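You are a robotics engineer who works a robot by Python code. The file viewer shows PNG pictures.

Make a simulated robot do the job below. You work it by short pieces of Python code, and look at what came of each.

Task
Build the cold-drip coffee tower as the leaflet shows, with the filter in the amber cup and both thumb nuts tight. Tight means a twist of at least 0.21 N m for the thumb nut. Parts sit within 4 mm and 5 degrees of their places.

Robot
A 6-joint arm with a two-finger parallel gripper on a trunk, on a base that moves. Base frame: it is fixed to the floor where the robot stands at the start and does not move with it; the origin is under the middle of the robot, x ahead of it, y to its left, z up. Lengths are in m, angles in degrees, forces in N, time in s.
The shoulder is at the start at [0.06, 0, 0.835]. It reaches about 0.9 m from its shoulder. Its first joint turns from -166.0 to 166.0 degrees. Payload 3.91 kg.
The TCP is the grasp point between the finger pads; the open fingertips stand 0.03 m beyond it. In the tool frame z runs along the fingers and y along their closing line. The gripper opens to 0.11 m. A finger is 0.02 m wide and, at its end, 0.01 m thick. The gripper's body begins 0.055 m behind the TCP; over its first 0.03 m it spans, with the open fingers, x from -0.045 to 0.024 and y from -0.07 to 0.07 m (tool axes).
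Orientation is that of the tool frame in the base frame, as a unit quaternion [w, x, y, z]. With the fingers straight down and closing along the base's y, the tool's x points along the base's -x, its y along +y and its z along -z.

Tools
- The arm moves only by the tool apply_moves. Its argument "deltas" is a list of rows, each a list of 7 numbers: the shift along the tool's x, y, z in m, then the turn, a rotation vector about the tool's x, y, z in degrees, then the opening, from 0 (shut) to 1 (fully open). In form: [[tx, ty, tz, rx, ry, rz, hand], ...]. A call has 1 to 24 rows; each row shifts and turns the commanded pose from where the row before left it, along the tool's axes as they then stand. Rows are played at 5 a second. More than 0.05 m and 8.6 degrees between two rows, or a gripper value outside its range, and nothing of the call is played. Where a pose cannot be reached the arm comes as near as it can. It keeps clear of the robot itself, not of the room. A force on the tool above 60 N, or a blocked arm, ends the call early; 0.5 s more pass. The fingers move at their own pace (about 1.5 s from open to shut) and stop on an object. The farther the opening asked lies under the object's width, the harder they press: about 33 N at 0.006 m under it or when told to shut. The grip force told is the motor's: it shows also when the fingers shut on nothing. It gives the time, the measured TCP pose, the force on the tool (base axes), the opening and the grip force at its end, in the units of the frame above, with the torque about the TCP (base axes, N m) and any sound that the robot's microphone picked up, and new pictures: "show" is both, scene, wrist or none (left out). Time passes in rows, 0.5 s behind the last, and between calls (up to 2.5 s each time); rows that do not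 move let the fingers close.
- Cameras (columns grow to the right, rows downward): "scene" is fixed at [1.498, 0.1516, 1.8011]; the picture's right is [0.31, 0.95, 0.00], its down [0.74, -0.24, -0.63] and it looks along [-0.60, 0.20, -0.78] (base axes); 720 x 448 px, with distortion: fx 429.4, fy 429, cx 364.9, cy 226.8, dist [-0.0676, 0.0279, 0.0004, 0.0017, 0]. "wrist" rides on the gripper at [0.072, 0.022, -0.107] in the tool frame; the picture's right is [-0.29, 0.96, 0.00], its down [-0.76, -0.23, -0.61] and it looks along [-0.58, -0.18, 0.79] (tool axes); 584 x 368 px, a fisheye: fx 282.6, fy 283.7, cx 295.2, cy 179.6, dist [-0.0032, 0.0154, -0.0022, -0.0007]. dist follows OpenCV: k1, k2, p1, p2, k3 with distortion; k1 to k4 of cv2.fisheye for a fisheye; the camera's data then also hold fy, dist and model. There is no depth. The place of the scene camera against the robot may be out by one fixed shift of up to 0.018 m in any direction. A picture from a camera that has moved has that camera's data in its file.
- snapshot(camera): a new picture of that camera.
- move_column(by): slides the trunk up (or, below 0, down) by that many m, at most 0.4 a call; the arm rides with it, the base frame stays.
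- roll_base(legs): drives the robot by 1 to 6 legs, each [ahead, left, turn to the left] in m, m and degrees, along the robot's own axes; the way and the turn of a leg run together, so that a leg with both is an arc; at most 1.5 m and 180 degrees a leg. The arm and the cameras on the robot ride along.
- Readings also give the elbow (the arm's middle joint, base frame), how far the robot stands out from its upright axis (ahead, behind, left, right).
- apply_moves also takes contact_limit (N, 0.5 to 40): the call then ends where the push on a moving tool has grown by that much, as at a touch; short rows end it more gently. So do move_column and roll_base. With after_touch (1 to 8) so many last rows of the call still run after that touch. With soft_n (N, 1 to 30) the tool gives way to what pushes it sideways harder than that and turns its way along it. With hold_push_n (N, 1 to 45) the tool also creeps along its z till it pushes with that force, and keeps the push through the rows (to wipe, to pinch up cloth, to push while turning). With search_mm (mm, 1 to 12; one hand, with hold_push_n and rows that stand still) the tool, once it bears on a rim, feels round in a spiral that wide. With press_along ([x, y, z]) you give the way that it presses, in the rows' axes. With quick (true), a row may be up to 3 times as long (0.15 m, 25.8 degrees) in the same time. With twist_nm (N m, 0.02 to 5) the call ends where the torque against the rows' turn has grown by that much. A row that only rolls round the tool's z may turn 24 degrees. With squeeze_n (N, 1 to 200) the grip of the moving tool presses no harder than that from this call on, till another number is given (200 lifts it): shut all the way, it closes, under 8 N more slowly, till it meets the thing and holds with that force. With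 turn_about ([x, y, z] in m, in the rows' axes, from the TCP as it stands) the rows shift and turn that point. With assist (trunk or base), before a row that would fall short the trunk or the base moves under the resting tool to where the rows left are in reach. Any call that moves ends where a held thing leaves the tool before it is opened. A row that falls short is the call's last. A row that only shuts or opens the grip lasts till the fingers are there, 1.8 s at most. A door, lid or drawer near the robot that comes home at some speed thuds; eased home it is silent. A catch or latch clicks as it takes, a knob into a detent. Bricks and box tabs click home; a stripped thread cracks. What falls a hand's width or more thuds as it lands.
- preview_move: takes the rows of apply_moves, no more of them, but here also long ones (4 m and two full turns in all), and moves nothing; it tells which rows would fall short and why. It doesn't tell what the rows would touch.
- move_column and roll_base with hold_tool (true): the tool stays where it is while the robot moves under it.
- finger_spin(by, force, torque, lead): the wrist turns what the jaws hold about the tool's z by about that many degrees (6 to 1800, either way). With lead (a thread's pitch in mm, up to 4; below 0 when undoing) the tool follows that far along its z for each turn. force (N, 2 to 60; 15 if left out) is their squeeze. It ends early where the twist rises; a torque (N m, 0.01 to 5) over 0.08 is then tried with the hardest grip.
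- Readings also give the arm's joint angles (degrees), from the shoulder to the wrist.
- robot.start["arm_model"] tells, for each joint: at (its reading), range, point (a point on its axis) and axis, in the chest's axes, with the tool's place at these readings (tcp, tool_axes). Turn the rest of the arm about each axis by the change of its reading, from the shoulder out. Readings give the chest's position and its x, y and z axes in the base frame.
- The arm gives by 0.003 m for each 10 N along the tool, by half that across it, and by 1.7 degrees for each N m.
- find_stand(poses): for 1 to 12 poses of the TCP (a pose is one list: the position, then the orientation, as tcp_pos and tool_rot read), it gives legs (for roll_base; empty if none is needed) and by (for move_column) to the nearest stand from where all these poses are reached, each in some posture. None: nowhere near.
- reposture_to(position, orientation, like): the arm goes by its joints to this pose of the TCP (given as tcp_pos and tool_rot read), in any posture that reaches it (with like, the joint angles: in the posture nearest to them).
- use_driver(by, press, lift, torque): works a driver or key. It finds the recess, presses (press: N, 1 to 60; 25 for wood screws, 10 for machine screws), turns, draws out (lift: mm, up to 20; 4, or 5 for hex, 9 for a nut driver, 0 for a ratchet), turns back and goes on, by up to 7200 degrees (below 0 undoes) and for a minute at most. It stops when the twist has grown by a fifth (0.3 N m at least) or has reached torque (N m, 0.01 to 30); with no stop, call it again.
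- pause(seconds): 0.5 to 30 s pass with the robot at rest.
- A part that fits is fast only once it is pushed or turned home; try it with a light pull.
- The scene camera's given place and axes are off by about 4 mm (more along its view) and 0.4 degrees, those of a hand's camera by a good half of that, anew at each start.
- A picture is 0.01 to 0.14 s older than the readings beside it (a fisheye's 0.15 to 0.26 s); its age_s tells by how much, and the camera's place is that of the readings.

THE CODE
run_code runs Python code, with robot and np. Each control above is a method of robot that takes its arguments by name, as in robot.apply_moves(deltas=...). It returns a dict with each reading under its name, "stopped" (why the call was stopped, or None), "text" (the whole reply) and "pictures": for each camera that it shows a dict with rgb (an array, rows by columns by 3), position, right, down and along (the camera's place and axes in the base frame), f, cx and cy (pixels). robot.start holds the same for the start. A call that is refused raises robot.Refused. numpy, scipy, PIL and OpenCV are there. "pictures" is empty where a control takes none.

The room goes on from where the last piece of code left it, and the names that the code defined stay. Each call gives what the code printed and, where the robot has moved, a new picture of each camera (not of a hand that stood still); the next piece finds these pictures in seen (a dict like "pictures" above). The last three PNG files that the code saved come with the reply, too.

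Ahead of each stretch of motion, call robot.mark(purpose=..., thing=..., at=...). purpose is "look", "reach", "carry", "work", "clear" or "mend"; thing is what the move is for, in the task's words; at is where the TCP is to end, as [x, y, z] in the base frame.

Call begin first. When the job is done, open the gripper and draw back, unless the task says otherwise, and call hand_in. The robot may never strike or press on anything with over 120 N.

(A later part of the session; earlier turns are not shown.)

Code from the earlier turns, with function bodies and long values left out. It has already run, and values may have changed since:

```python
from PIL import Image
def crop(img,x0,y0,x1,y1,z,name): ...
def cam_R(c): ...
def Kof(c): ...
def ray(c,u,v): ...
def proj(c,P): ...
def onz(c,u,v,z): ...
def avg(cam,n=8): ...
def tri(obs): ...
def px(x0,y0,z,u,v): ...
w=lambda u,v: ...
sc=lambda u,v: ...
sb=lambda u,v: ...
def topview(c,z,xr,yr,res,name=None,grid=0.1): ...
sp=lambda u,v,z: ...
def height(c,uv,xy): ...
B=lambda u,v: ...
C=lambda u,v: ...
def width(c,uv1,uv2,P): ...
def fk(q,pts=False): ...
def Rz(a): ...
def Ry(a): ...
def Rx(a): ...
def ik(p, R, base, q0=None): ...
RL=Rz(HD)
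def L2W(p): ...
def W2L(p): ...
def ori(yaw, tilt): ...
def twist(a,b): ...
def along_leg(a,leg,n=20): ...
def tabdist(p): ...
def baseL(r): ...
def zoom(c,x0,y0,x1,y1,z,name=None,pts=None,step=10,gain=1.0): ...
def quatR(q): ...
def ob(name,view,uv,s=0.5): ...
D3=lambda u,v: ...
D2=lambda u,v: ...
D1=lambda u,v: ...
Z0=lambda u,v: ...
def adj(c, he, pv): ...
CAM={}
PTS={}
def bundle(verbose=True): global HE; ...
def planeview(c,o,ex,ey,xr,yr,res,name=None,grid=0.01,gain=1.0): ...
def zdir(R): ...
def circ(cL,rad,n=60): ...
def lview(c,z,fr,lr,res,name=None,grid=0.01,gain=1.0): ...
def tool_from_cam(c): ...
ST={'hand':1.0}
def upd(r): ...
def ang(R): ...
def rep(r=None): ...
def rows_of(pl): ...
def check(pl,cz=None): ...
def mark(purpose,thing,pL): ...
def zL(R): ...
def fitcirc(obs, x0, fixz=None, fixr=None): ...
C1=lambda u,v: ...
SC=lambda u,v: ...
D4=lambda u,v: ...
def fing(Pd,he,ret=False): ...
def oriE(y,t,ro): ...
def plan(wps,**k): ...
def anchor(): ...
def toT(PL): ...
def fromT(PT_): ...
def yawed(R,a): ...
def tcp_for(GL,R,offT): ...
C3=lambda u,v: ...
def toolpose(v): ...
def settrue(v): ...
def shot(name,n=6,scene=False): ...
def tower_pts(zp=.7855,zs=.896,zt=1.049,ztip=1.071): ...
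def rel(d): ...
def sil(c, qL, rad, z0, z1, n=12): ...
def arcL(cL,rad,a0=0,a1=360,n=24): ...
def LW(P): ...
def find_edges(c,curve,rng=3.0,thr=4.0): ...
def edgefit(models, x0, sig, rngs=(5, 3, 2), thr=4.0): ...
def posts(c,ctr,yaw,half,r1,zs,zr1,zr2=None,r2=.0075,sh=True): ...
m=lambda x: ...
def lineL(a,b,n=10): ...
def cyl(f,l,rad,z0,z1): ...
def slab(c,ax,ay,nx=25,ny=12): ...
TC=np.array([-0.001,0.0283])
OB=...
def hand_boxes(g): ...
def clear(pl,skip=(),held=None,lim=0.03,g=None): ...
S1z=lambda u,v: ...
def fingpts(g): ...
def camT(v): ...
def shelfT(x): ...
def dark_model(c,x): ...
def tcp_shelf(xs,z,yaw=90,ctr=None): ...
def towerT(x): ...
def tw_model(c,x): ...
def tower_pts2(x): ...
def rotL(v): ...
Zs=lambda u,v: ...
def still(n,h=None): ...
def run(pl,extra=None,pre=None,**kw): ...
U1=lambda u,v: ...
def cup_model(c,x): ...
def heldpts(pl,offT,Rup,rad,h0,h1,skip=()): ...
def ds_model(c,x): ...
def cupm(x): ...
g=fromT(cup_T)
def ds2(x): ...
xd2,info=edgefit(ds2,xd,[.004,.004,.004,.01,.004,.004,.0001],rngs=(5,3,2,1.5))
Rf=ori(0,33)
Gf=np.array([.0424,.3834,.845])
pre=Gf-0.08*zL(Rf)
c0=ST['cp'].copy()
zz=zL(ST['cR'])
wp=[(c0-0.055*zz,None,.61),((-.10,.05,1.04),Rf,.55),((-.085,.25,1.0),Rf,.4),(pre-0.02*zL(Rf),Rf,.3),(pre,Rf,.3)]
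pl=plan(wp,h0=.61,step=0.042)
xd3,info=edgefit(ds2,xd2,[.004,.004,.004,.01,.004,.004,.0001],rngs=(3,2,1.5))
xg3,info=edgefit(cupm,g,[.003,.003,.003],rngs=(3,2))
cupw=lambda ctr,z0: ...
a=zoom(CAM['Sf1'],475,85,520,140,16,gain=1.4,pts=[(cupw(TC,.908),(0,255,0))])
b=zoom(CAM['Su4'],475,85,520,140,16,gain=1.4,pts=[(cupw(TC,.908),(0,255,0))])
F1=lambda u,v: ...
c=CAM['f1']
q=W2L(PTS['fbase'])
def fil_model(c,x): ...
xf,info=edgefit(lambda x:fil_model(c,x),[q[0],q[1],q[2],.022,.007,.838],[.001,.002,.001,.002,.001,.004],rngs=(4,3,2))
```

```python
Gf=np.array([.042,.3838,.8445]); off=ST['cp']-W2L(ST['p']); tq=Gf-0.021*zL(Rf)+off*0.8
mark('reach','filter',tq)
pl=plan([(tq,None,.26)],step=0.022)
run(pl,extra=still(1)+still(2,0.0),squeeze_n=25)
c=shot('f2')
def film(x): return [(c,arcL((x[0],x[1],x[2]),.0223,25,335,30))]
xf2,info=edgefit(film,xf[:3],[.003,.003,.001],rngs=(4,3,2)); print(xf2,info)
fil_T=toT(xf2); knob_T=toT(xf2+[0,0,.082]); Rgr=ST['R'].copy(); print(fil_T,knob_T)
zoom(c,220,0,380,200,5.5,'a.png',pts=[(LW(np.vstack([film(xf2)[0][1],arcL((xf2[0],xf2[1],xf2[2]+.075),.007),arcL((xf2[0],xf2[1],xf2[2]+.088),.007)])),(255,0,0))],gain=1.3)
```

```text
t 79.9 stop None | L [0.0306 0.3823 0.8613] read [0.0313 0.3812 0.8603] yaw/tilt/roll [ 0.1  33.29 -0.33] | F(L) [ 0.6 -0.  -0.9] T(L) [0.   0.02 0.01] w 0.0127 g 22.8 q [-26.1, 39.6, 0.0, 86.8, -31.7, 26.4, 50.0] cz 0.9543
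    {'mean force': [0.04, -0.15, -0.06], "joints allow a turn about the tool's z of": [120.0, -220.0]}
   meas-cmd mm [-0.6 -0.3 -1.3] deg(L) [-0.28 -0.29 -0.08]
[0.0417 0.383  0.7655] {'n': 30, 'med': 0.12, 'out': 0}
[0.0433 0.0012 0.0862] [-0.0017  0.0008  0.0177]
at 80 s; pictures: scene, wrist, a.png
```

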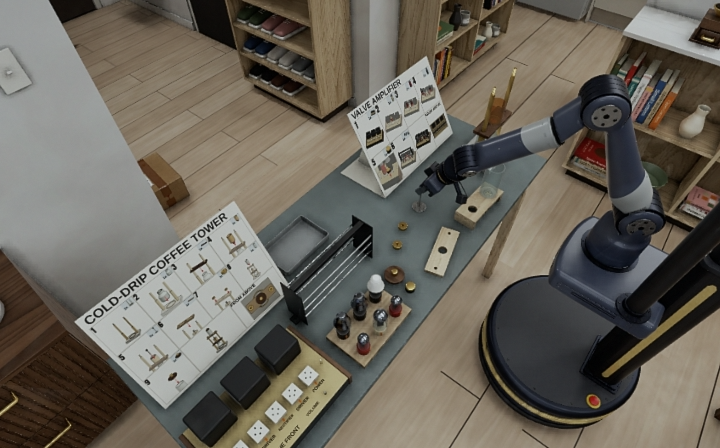

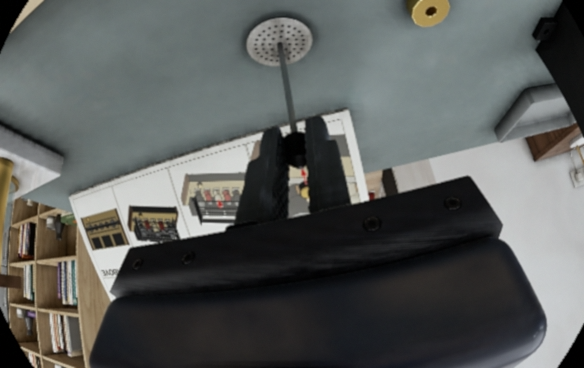

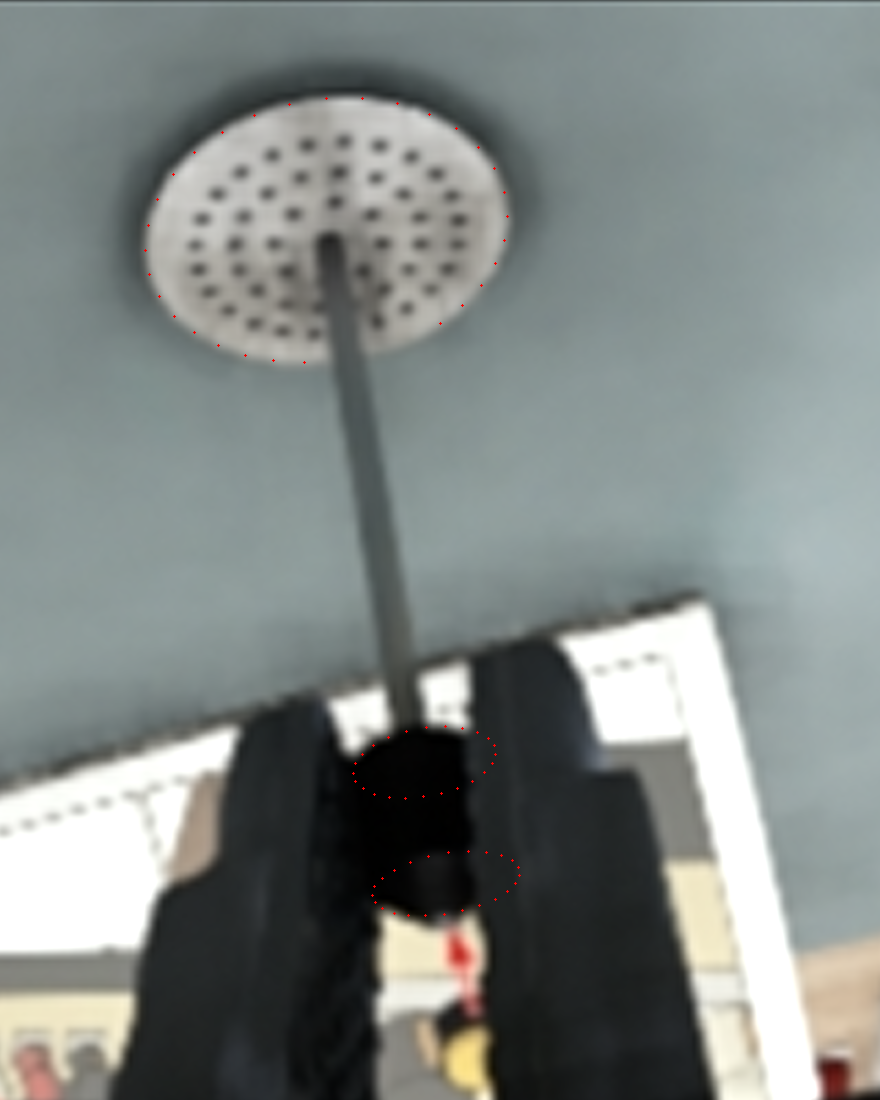

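```python
del OB['filter']
R0_=ST['cR'].copy(); g0=W2L(L2W(ST['cp'])+R0_@fil_T)
wp=[(tcp_for(g0+[-.005,-.005,.10],R0_,fil_T),R0_),(tcp_for((-.03,.25,.97),R0_,fil_T),R0_),(tcp_for((-.085,.10,1.005),R0_,fil_T),R0_),(tcp_for((-.06,.028,1.005),R0_,fil_T),R0_),(tcp_for((TC[0]+.001,TC[1],.992),R0_,fil_T),R0_)]
pl=plan(wp,step=0.04,blend=0.04); check(pl); clear(pl,g=.014); heldpts(pl,fil_T,None,.0223,-.003,.005); heldpts(pl,fil_T,None,.007,0,.09)
mark('carry','filter',wp[-1][0]); run(pl,extra=still(1))
c=shot('f3',n=8,scene=True); zoom(c,150,0,440,200,5.2,'b.png',gain=1.1); zoom(CAM['Sf3'],460,50,540,150,10,'c.png',gain=1.3)
```

```text
rows 16 max step [7. 5. 5. 4. 5. 8. 0.] min [-26.   2.  76. -27.  29. -31.   0.] max [24. 38. 92. 16. 58. 45.  0.]
{}
held {'cupT': (0.0088, [-0.0, 0.028, 0.992])}
held {'cupT': (0.0152, [-0.017, 0.028, 0.996])}
t 84.2 stop None | L [-0.0105  0.0268  1.0859] read [-0.0135  0.0282  1.0857] yaw/tilt/roll [ 0.05 33.39 -0.31] | F(L) [-0.4 -0.7 -1.1] T(L) [0.01 0.02 0.01] w 0.0127 g 23.2 q [21.8, 16.9, 0.0, 77.5, 15.0, 55.3, -28.4] cz 0.9557
    {"joints allow a turn about the tool's z of": [200.0, -140.0]}
   meas-cmd mm [ 0.1 -0.3 -2. ] deg(L) [-0.26 -0.39 -0.12]
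at 84 s; pictures: scene, wrist, b.png, c.png
```

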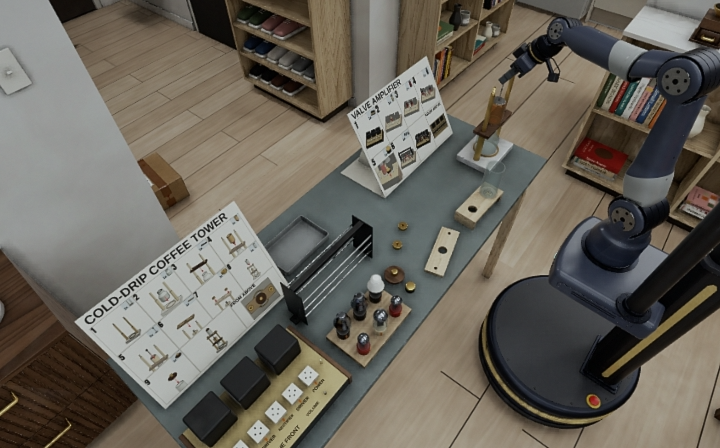

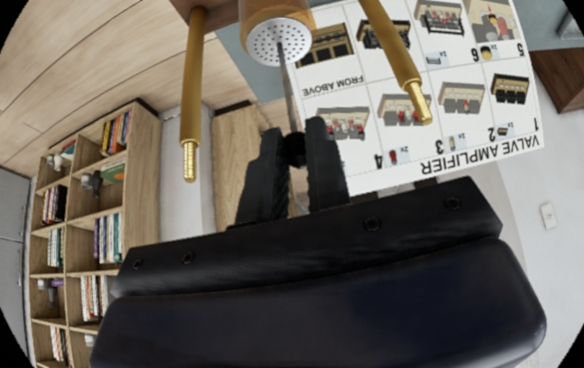

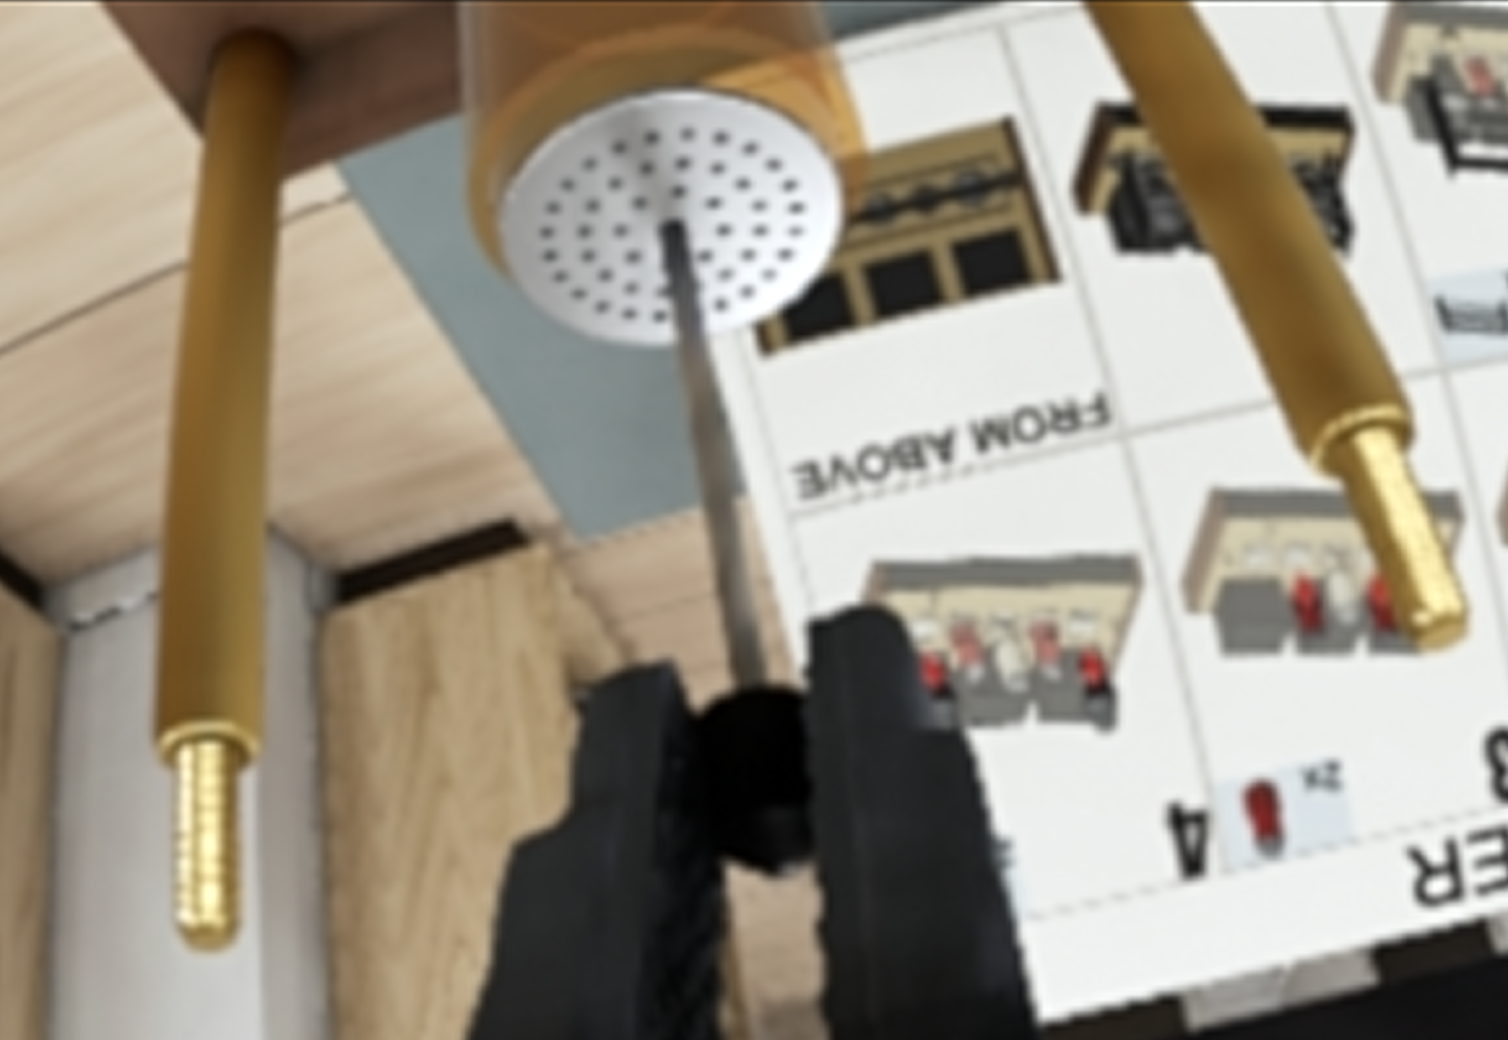

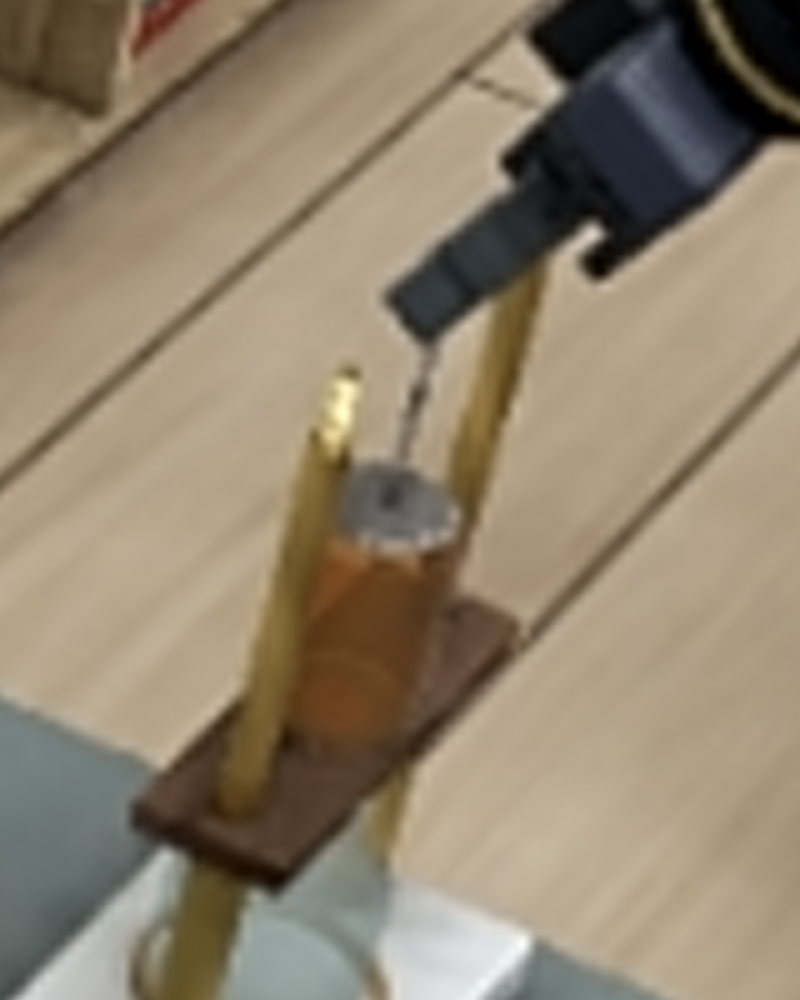

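```python
F3=lambda u,v:px(150,0,5.2,u,v)
ob('topB','f3',F3(208,748),.5); ob('topA','f3',F3(1360,440),.5); ob('tipB','f3',F3(208,938),.6); ob('tipA','f3',F3(1440,633),.6)
bundle(['topA','topB','tipA','tipB','shA','shB']); c=CAM['f3']; settrue('f3'); rep()
xp,info=edgefit(lambda x:posts(c,x[:2],0,.068,0,0,None,(.93,1.044),r2=x[2]),[TC[0],TC[1],.0068],[.004,.004,.0005],rngs=(4,2,1.5)); print('posts',xp,info)
g=fromT(fil_T); xf3,info=edgefit(film,g,[.003,.003,.0005],rngs=(3,2)); print('disc',g,xf3,info)
rimo=[F3(*p) for p in [(468,190),(478,245),(500,280),(866,150),(862,200)]]
rimi=[F3(*p) for p in [(497,150),(530,100),(590,58),(660,35),(720,34)]]
def cm(x): return [(c,k) for k in sil(c,x[:2],.027,x[2]-.03,x[2]-.002,10)]+[(c,arcL((x[0],x[1],x[2]),.027,-95,-50,6))]
xq,info=edgefit(cm,[TC[0]+.001,TC[1]-.001,.981],[.002,.003,.001],rngs=(3,2),thr=3); print('cup',xq,info)
zoom(c,230,0,330,80,14,'a.png',pts=[(LW(np.vstack([arcL(xq,.027,n=50),arcL(xq,.024,n=50)])),(0,0,255)),(LW(arcL(xf3,.0223,n=50)),(255,0,0))],gain=1.2)
```

```text
HE mm [-1.375  -0.0215 -2.1081] deg [-0.2592  0.1174 -0.1339] sd [0.2881 0.5107 0.8827] [0.0788 0.0679 0.0793]
0 [-0.2  0.3 -0.2] [-0.01  0.04  0.02] rms 0.3 []
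S [ 8.6 -4.4 -5.7] [-0.31 -0.21  0.42] rms 0.29 [('glH', [-1.2, 0.3])]
c1 [ 0.5 -0.8 -0.5] [-0.01 -0.03  0.02] rms 0.41 []
c2 [-0.3 -0.3  0.4] [-0.01  0.01  0.02] rms 0.31 []
c3 [ 0.4  1.3 -0.1] [ 0.01 -0.03 -0.06] rms 0.29 []
c4 [-0.8  1.1 -1.4] [ 0.06 -0.   -0.03] rms 0.06 []
c5 [ 0.4 -0.3  0.1] [-0.01 -0.01  0.02] rms 0.02 []
c6 [ 1.  -0.5  0.3] [-0.03  0.01  0.03] rms 0.17 []
d1 [ 0.3 -0.3  0.3] [-0.03 -0.04 -0.02] rms 0.27 []
d2 [-0.1 -0.2 -0.1] [-0.03  0.04 -0.02] rms 0.31 []
d3 [-0.2 -0.9 -0.1] [-0.02 -0.03  0.1 ] rms 0.34 [('topB', [1.1, -0.7])]
d4 [-0.5 -0.3  0.4] [-0.    0.01  0.03] rms 0.33 []
f1 [ 0.1  0.7 -0.1] [ 0.03  0.01 -0.01] rms 0.32 []
f3 [ 0.6  0.4 -0.8] [ 0.03 -0.    0.01] rms 0.22 []
s1 [-1.1  0.4  0.6] [ 0.01  0.05 -0.04] rms 0.23 []
u1 [-0.2 -0.3  1.2] [-0.05  0.02  0.01] rms 0.33 []
tipA [-0.0005  0.0968  1.0719] [0.8 0.8 1. ]
tipB [-0.0013 -0.0391  1.0724] [0.9 0.7 1. ]
topA [-0.0012  0.0967  1.0482] [0.8 0.8 1. ]
topB [-0.0014 -0.0389  1.0483] [0.9 0.7 1. ]
shA [-0.0009  0.0972  0.8966] [0.9 1.  0.9]
shB [-0.0003 -0.04    0.8963] [1.3 0.8 0.9]
t 84.2 stop None | L [-0.0113  0.0268  1.0851] read [-0.0135  0.0282  1.0857] yaw/tilt/roll [ 0.07 33.38 -0.34] | F(L) [-0.4 -0.7 -1.1] T(L) [0.01 0.02 0.01] w 0.0127 g 23.2 q [21.8, 16.9, 0.0, 77.5, 15.0, 55.3, -28.4] cz 0.9557
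    {"joints allow a turn about the tool's z of": [200.0, -140.0]}
posts [-0.0006  0.0287  0.0068] {'n': 37, 'med': 0.07, 'out': 2}
disc [0.     0.0274 0.9893] [-0.0003  0.0272  0.9893] {'n': 30, 'med': 0.3, 'out': 0}
cup [0.0013 0.0276 0.9809] {'n': 24, 'med': 0.25, 'out': 2}
at 84 s; pictures: a.png
```

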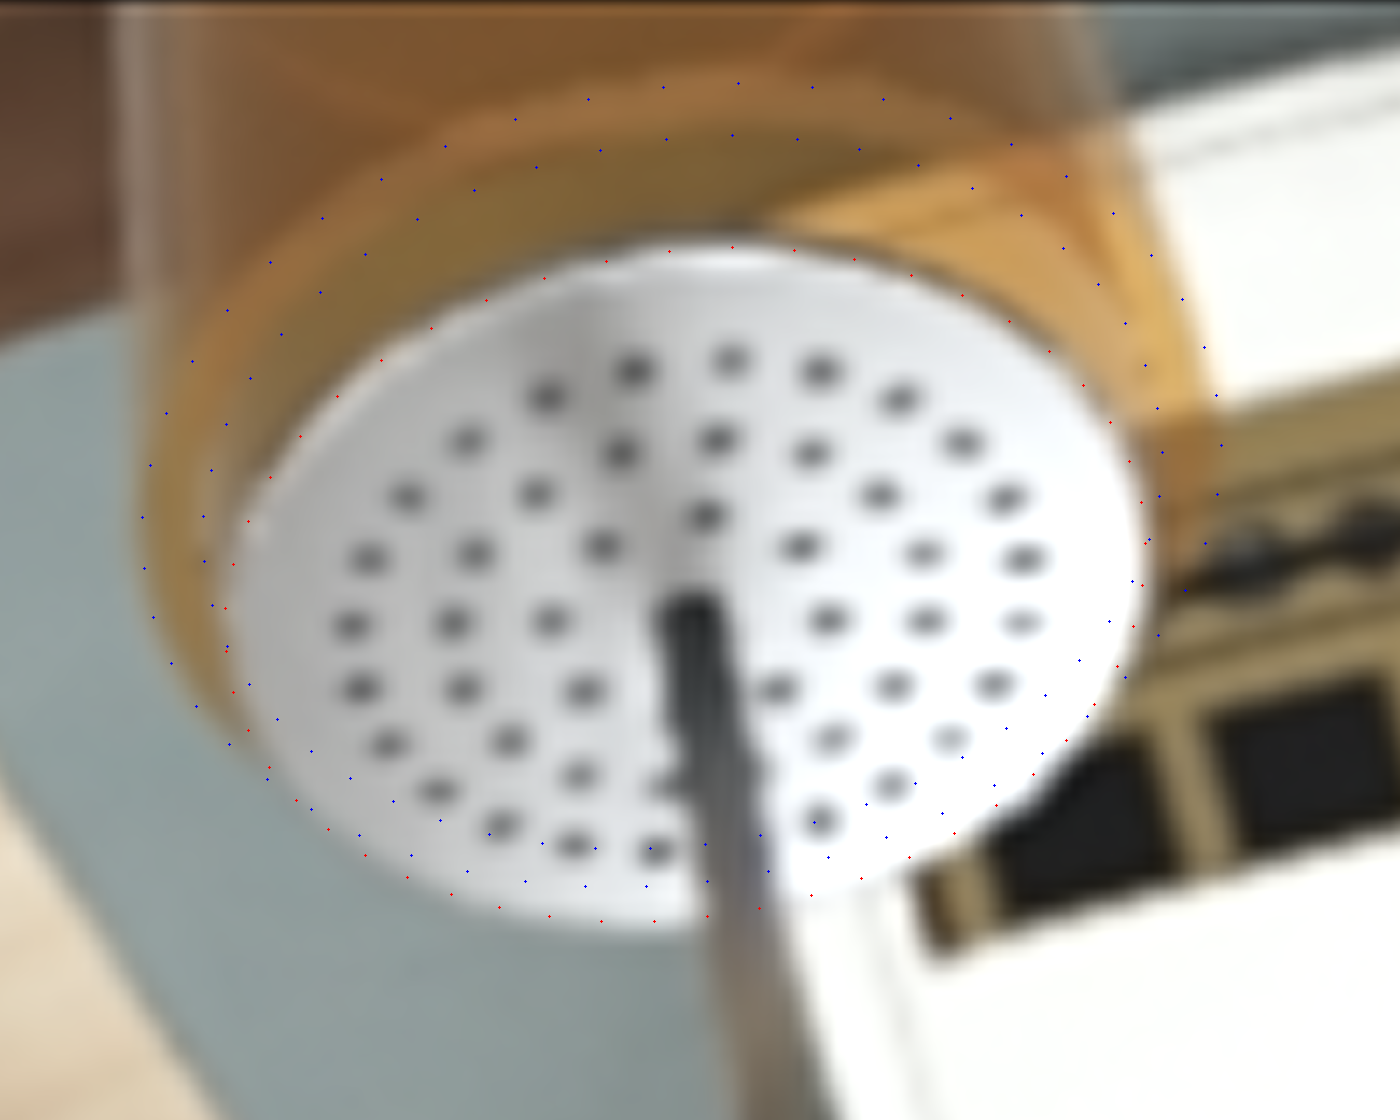

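```python
mark('carry','filter',rel((.0005,.0004,-.073)))
pl=plan([(rel((.0005,.0004,-.004)),None),(rel((.0005,.0004,-.080)),None)],step=0.008,blend=0.002,ease=False)
r=run(pl,contact_limit=3.5)
c=shot('f4',n=6,scene=True); print(fromT(fil_T))
xd4,info=edgefit(ds2,xd2,[.004,.004,.004,.01,.004,.004,.0001],rngs=(5,3,2,1.5)); print(xd4,info)
zoom(c,140,0,440,220,5,'a.png',gain=1.3); zoom(CAM['Sf4'],460,70,540,170,10,'c.png',gain=1.3)
```

```text
t 87.9 stop stopped in row 11: the force on the tool changed by as much as was asked; the commanded pose now lies on the row's line, as far along as the tool got | L [-0.0126  0.0286  1.0139] read [-0.0119  0.0283  1.0145] yaw/tilt/roll [ 0.07 33.37 -0.47] | F(L) [-0.4 -0.   0.4] T(L) [-0.03 -0.08  0.  ] w 0.0129 g 23.9 q [21.7, 19.7, 0.0, 86.6, 17.7, 43.7, -32.6] cz 0.9556
    {"joints allow a turn about the tool's z of": [200.0, -140.0], 'stopped in row 11': "the force on the tool changed by as much as was asked; the commanded pose now lies on the row's line, as far along as the tool got"}
   meas-cmd mm [0. 0. 0.] deg(L) [0. 0. 0.]
[-0.0013  0.0291  0.918 ]
[-0.0005  0.0279  0.908  -0.0037 -0.0016  0.0286  0.0068] {'n': 88, 'med': 0.08, 'out': 1}
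at 88 s; pictures: scene, wrist, a.png, c.png
```

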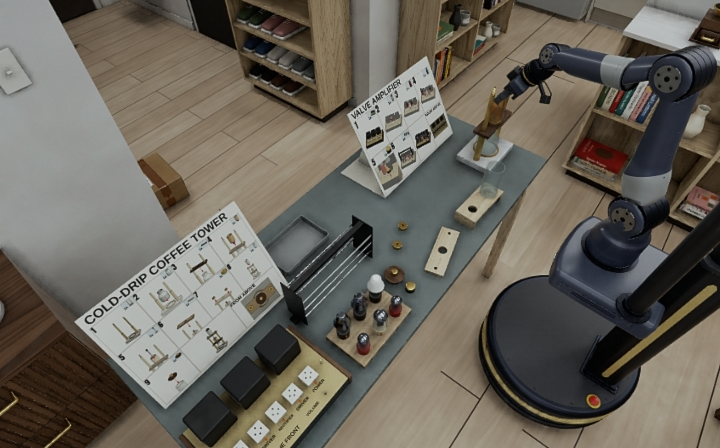

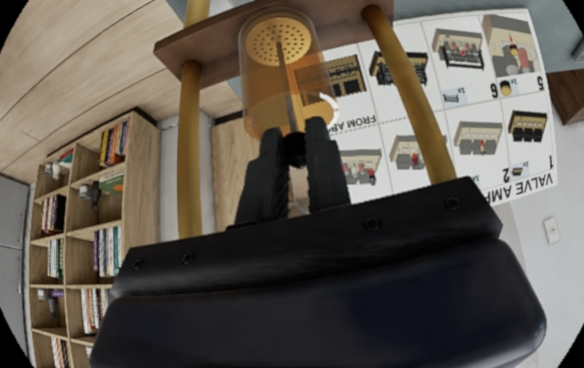

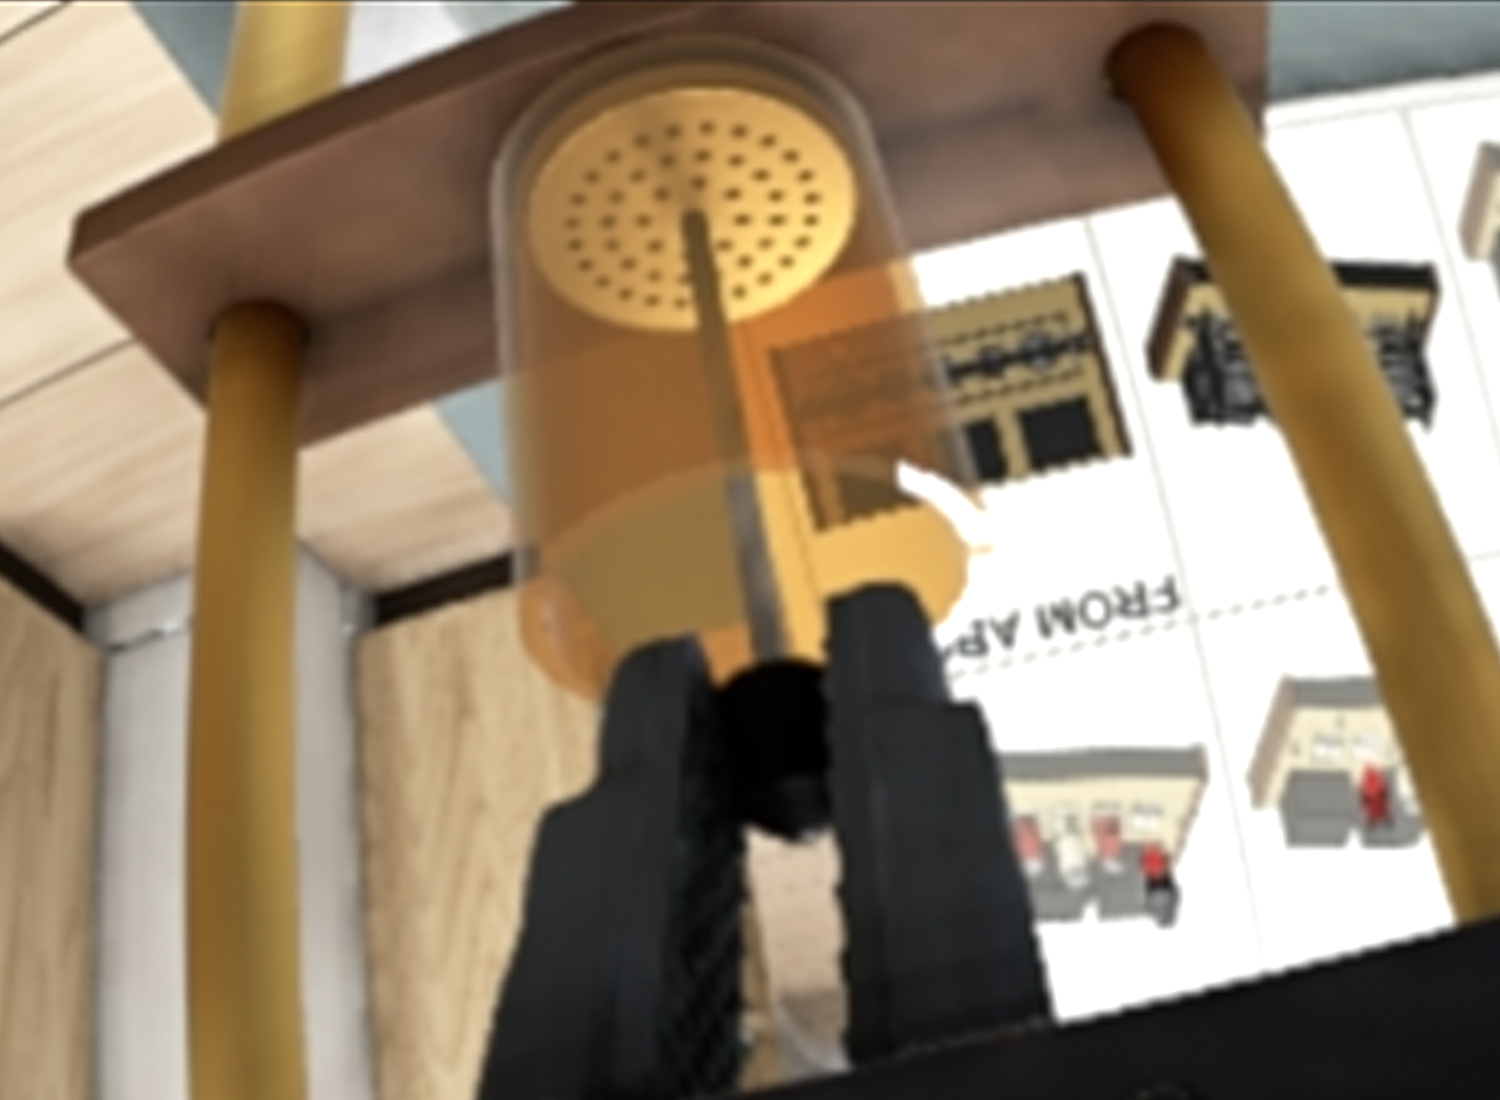

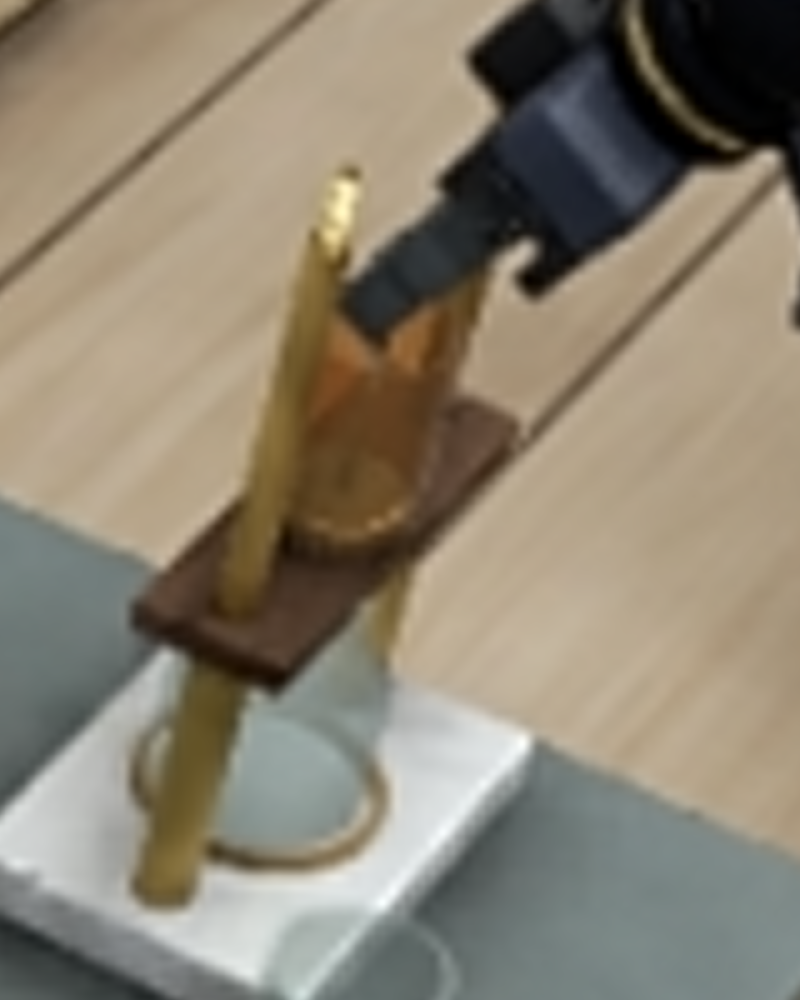

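```python
OB['filT']=cyl(TC[0],TC[1],.007,.98,1.009); OB['lid']=cyl(-.0506,.6432,.029,.76,.79)
lR,lL=W2L(PTS['lR']),W2L(PTS['lL']); lM=(lR+lL)/2; ly=np.degrees(np.arctan2(-(lL-lR)[0],(lL-lR)[1])); print(lM,ly)
Rl=ori(ly-90,0); xl=RL.T@Rl[:,0]; pre=lM+0.01*xl; pre[2]=.835
c0=ST['cp'].copy(); zz=zL(ST['cR'])
wp=[(c0-0.05*zz,None,.2),((-.10,.07,1.07),ori(-5,30),.3),((-.125,.33,1.0),ori(-42,13),.55),(pre+[0,0,.06],Rl,.65),(pre,Rl,.65)]
pl=plan(wp,h0=.2,step=0.042,dstep=7.5); check(pl); clear(pl)
mark('clear','filter',wp[0][0]); run(None,extra=still(1,.2))
c=shot('f5'); zoom(c,140,0,440,220,4,'a.png',gain=1.3)
mark('reach','light shelf',pre); run(pl,extra=still(1))
c=shot('l1',scene=True); zoom(c,130,0,450,230,4.6,'b.png'); zoom(CAM['Sl1'],460,70,540,170,10,'c.png',gain=1.3)
```

```text
[-0.1106  0.4875  0.7708] 14.875455467839995
rows 17 max step [ 8.  6.  4.  7.  5. 17.  0.] min [-39.   3.  76. -14.  46. -32.   0.] max [ 23.  43.  97.  17.  70. 113.   0.]
{'postA': (0.0181, 'rail', [-0.016, 0.029, 1.019]), 'postB': (0.0188, 'rail', [-0.016, 0.029, 1.019]), 'cupT': (0.009, 't+', [-0.016, 0.029, 1.019]), 'filT': (0.0038, 't-', [-0.023, 0.029, 1.029])}
t 88.5 stop None | L [-0.0107  0.028   1.0143] read [-0.0113  0.0284  1.014 ] yaw/tilt/roll [-0.05 33.03 -0.03] | F(L) [-0.2 -0.1  0.2] T(L) [-0.01  0.03  0.  ] w 0.0218 g 0.0 q [21.7, 20.0, 0.0, 86.2, 17.9, 44.3, -32.5] cz 0.9557
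    {'mean force': [-0.21, 0.23, 0.77], "joints allow a turn about the tool's z of": [200.0, -140.0]}
   meas-cmd mm [ 1.9 -0.6  0.5] deg(L) [0.37 0.34 0.12]
t 92.7 stop None | L [-0.1144  0.4992  0.8391] read [-0.1139  0.4996  0.8389] yaw/tilt/roll [-74.9   -0.44  -0.42] | F(L) [ 0.1  0.1 -0.2] T(L) [ 0.01 -0.03  0.02] w 0.0717 g 0.0 q [-39.7, 42.5, 0.0, 78.8, 0.7, 58.7, 112.9] cz 0.9563
    {"joints allow a turn about the tool's z of": [60.0, -280.0]}
   meas-cmd mm [-1.2  2.   4.1] deg(L) [0.32 0.51 0.23]
at 93 s; pictures: scene, wrist, a.png, b.png, c.png
```

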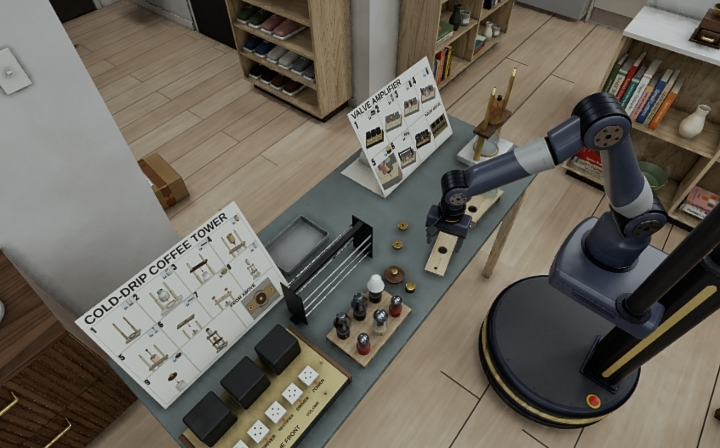

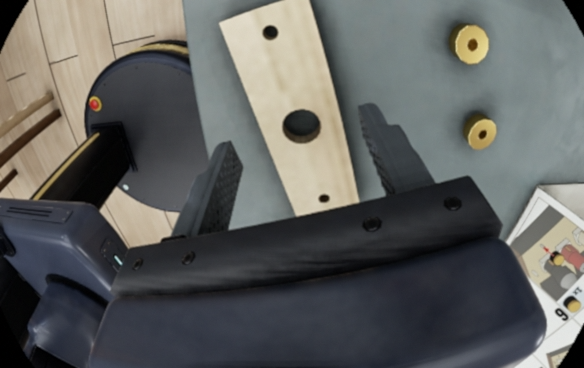

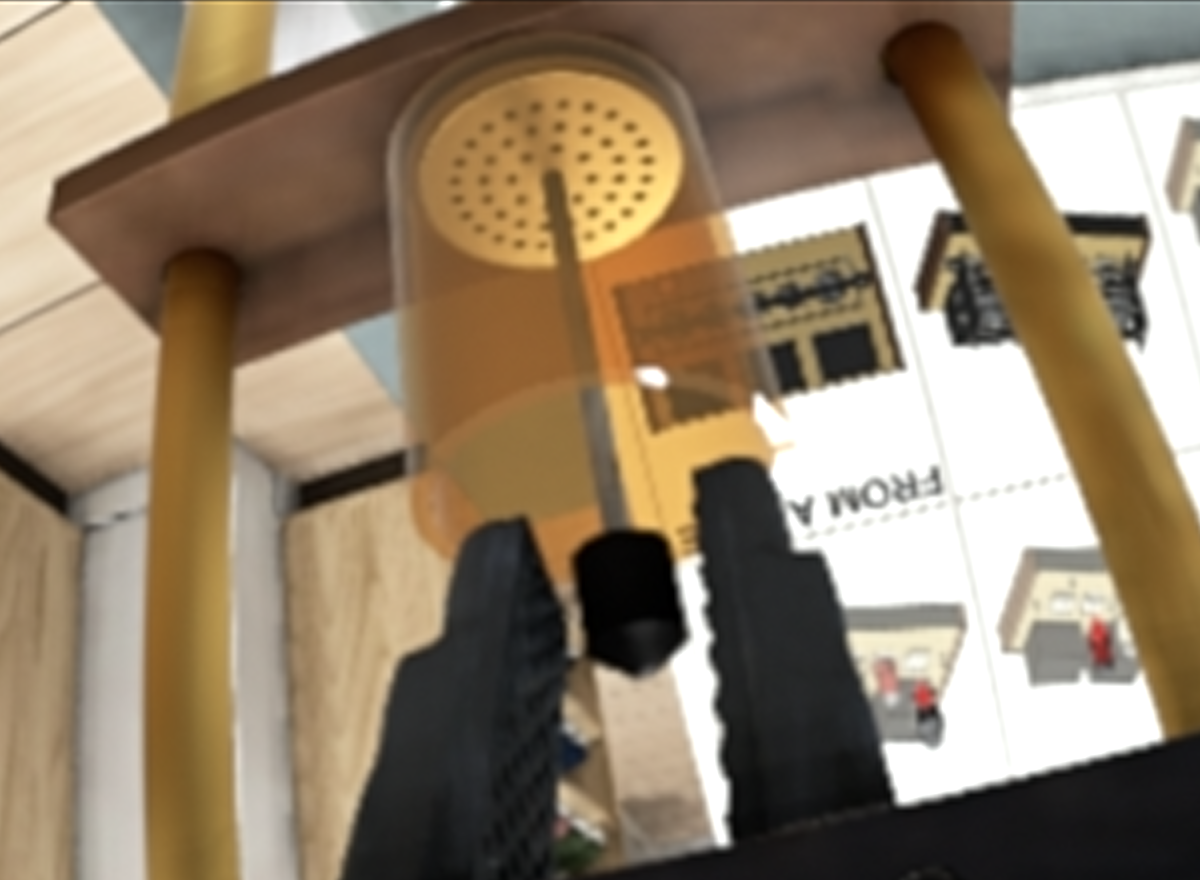

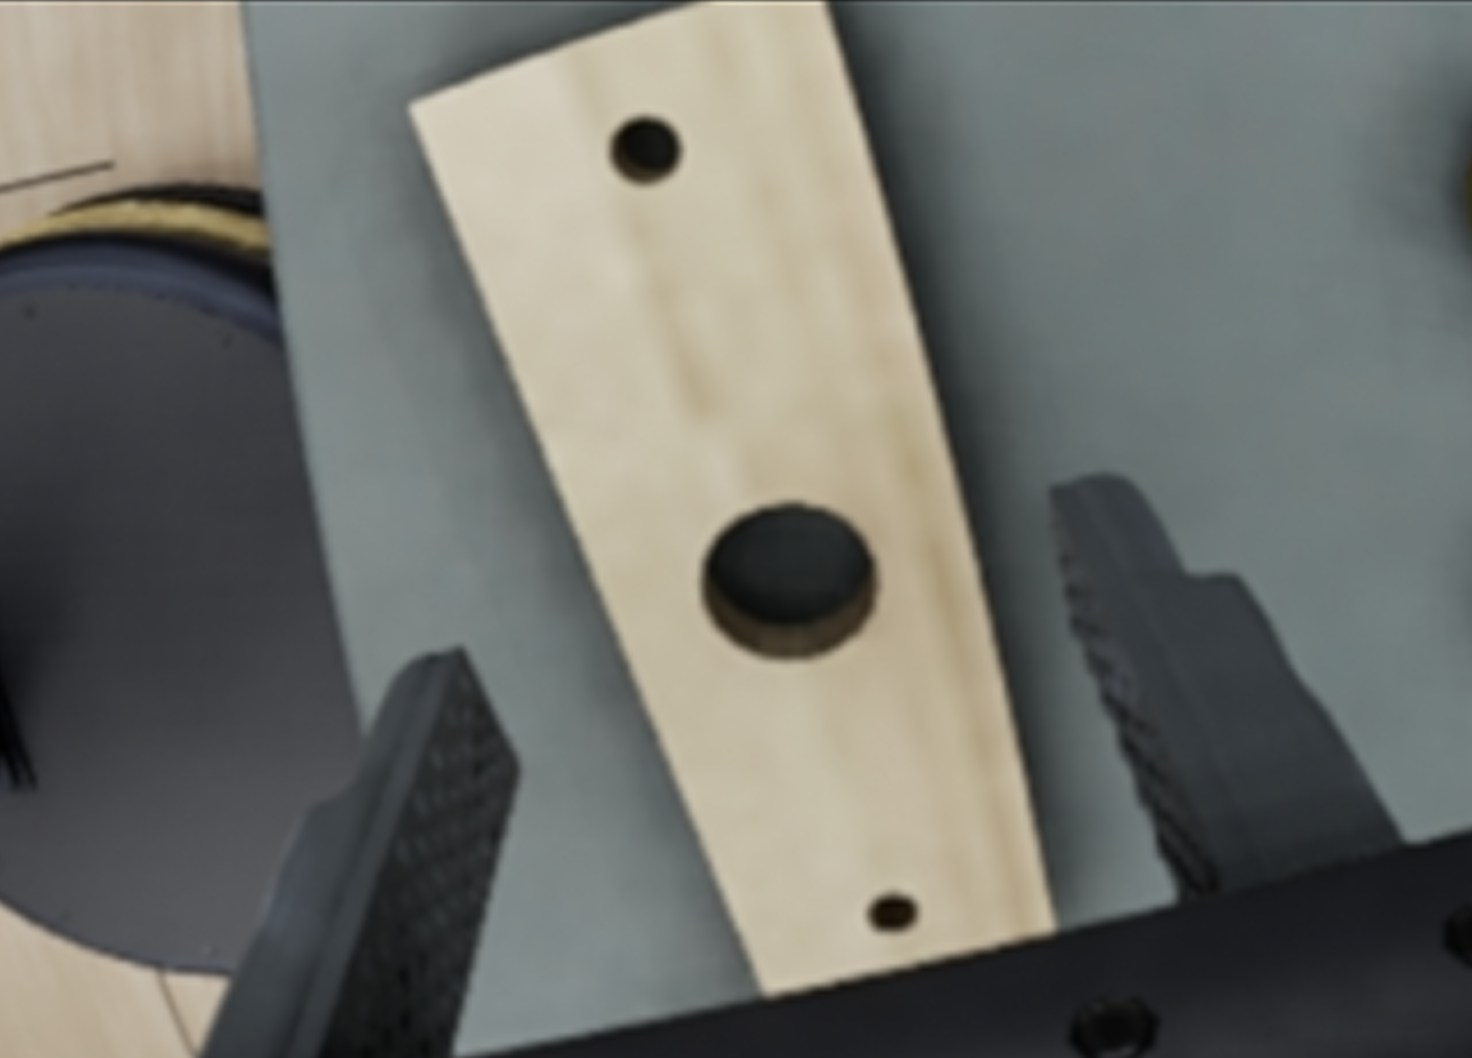

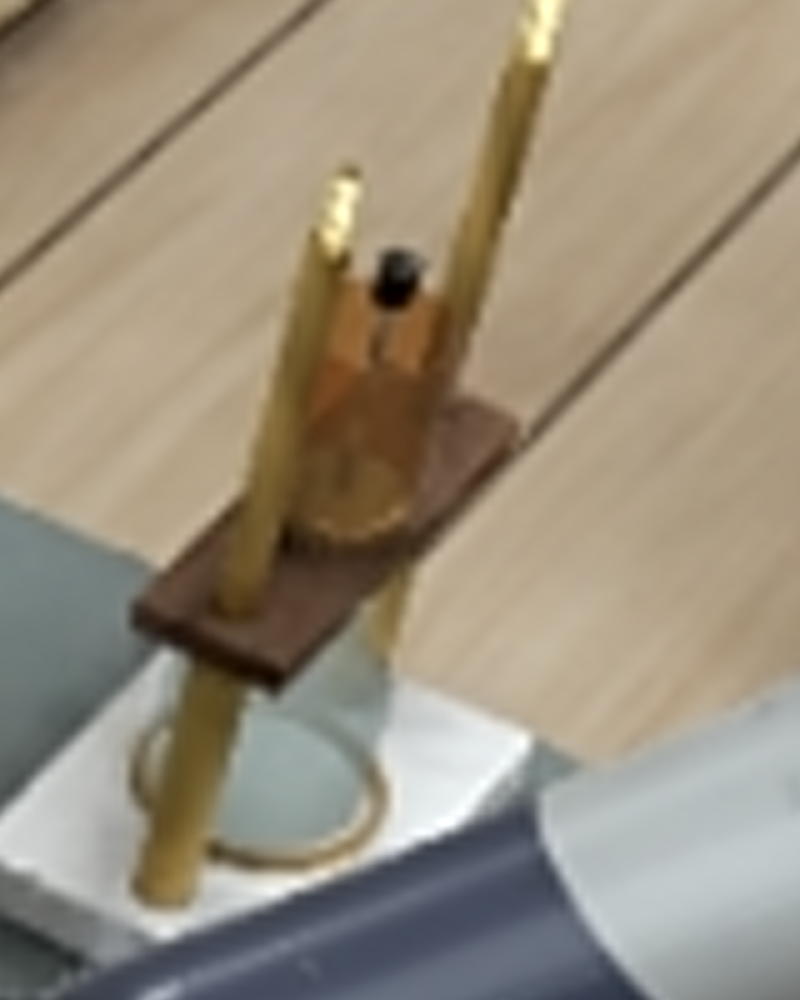

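```python
def anchor(): ST['cp']=W2L(ST['p'])
ST['cR']=rotL([.33,.43,.17])@ST['cR']; 
c=CAM['l1']
for n,x0,rad in [('lL',lL,.005),('lM',lM,.0135),('lR',lR,.005)]:
    x,info=edgefit(lambda x:[(c,arcL((x[0],x[1],.7705),x[2],n=30))],[x0[0],x0[1],rad],[.005,.005,.002],rngs=(6,4,2)); print(n,x,info)
    ob(n,'l1',proj(c,L2W((x[0],x[1],.7705)))[0],0.25)
zoom(c,430,10,520,165,7,'a.png')
def light_model(c,x,far=True):
    T=shelfT(x)
    m=[(c,T(arcL((.068,0,0),x[6],n=30))),(c,T(arcL((0,0,0),x[7],n=36))),(c,T(lineL((.025,-x[8],0),(.08,-x[8],0),24))),(c,T(lineL((.025,x[8],0),(.07,x[8],0),20))),(c,T(lineL((x[9],-.025,0),(x[9],.0,0),10)))]
    if far: m+=[(c,T(arcL((-.068,0,0),x[6],n=20))),(c,T(lineL((-.07,-x[8],0),(.02,-x[8],0),20))),(c,T(lineL((-.07,x[8],0),(.02,x[8],0),20)))]
    return m
ct=camT('l1')
xl_,info=edgefit(lambda x:light_model(ct,x),[-.011,.002,.068,0,0,0,.005,.0135,.028,.085],[.004,.004,.004,.008,.008,.02,.001,.001,.001,.002],rngs=(6,4,2,1.5)); print(xl_,np.degrees(xl_[3:6]),info)
zoom(ct,190,0,400,230,4.6,'b.png',pts=[(LW(np.vstack([k for _,k in light_model(ct,xl_)])),(255,0,0))])
```

```text
lL [-0.1295  0.552   0.0046] {'n': 30, 'med': 0.03, 'out': 0}
lM [-0.1118  0.486   0.0134] {'n': 30, 'med': 0.05, 'out': 0}
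lR [-0.0942  0.4197  0.0043] {'n': 30, 'med': 0.02, 'out': 0}
[-0.0135 -0.0003  0.0675 -0.0059 -0.0093  0.0024  0.0045  0.0133  0.028   0.0851] [-0.3367 -0.5342  0.1351] {'n': 180, 'med': 0.05, 'out': 0}
at 93 s; pictures: a.png, b.png
```

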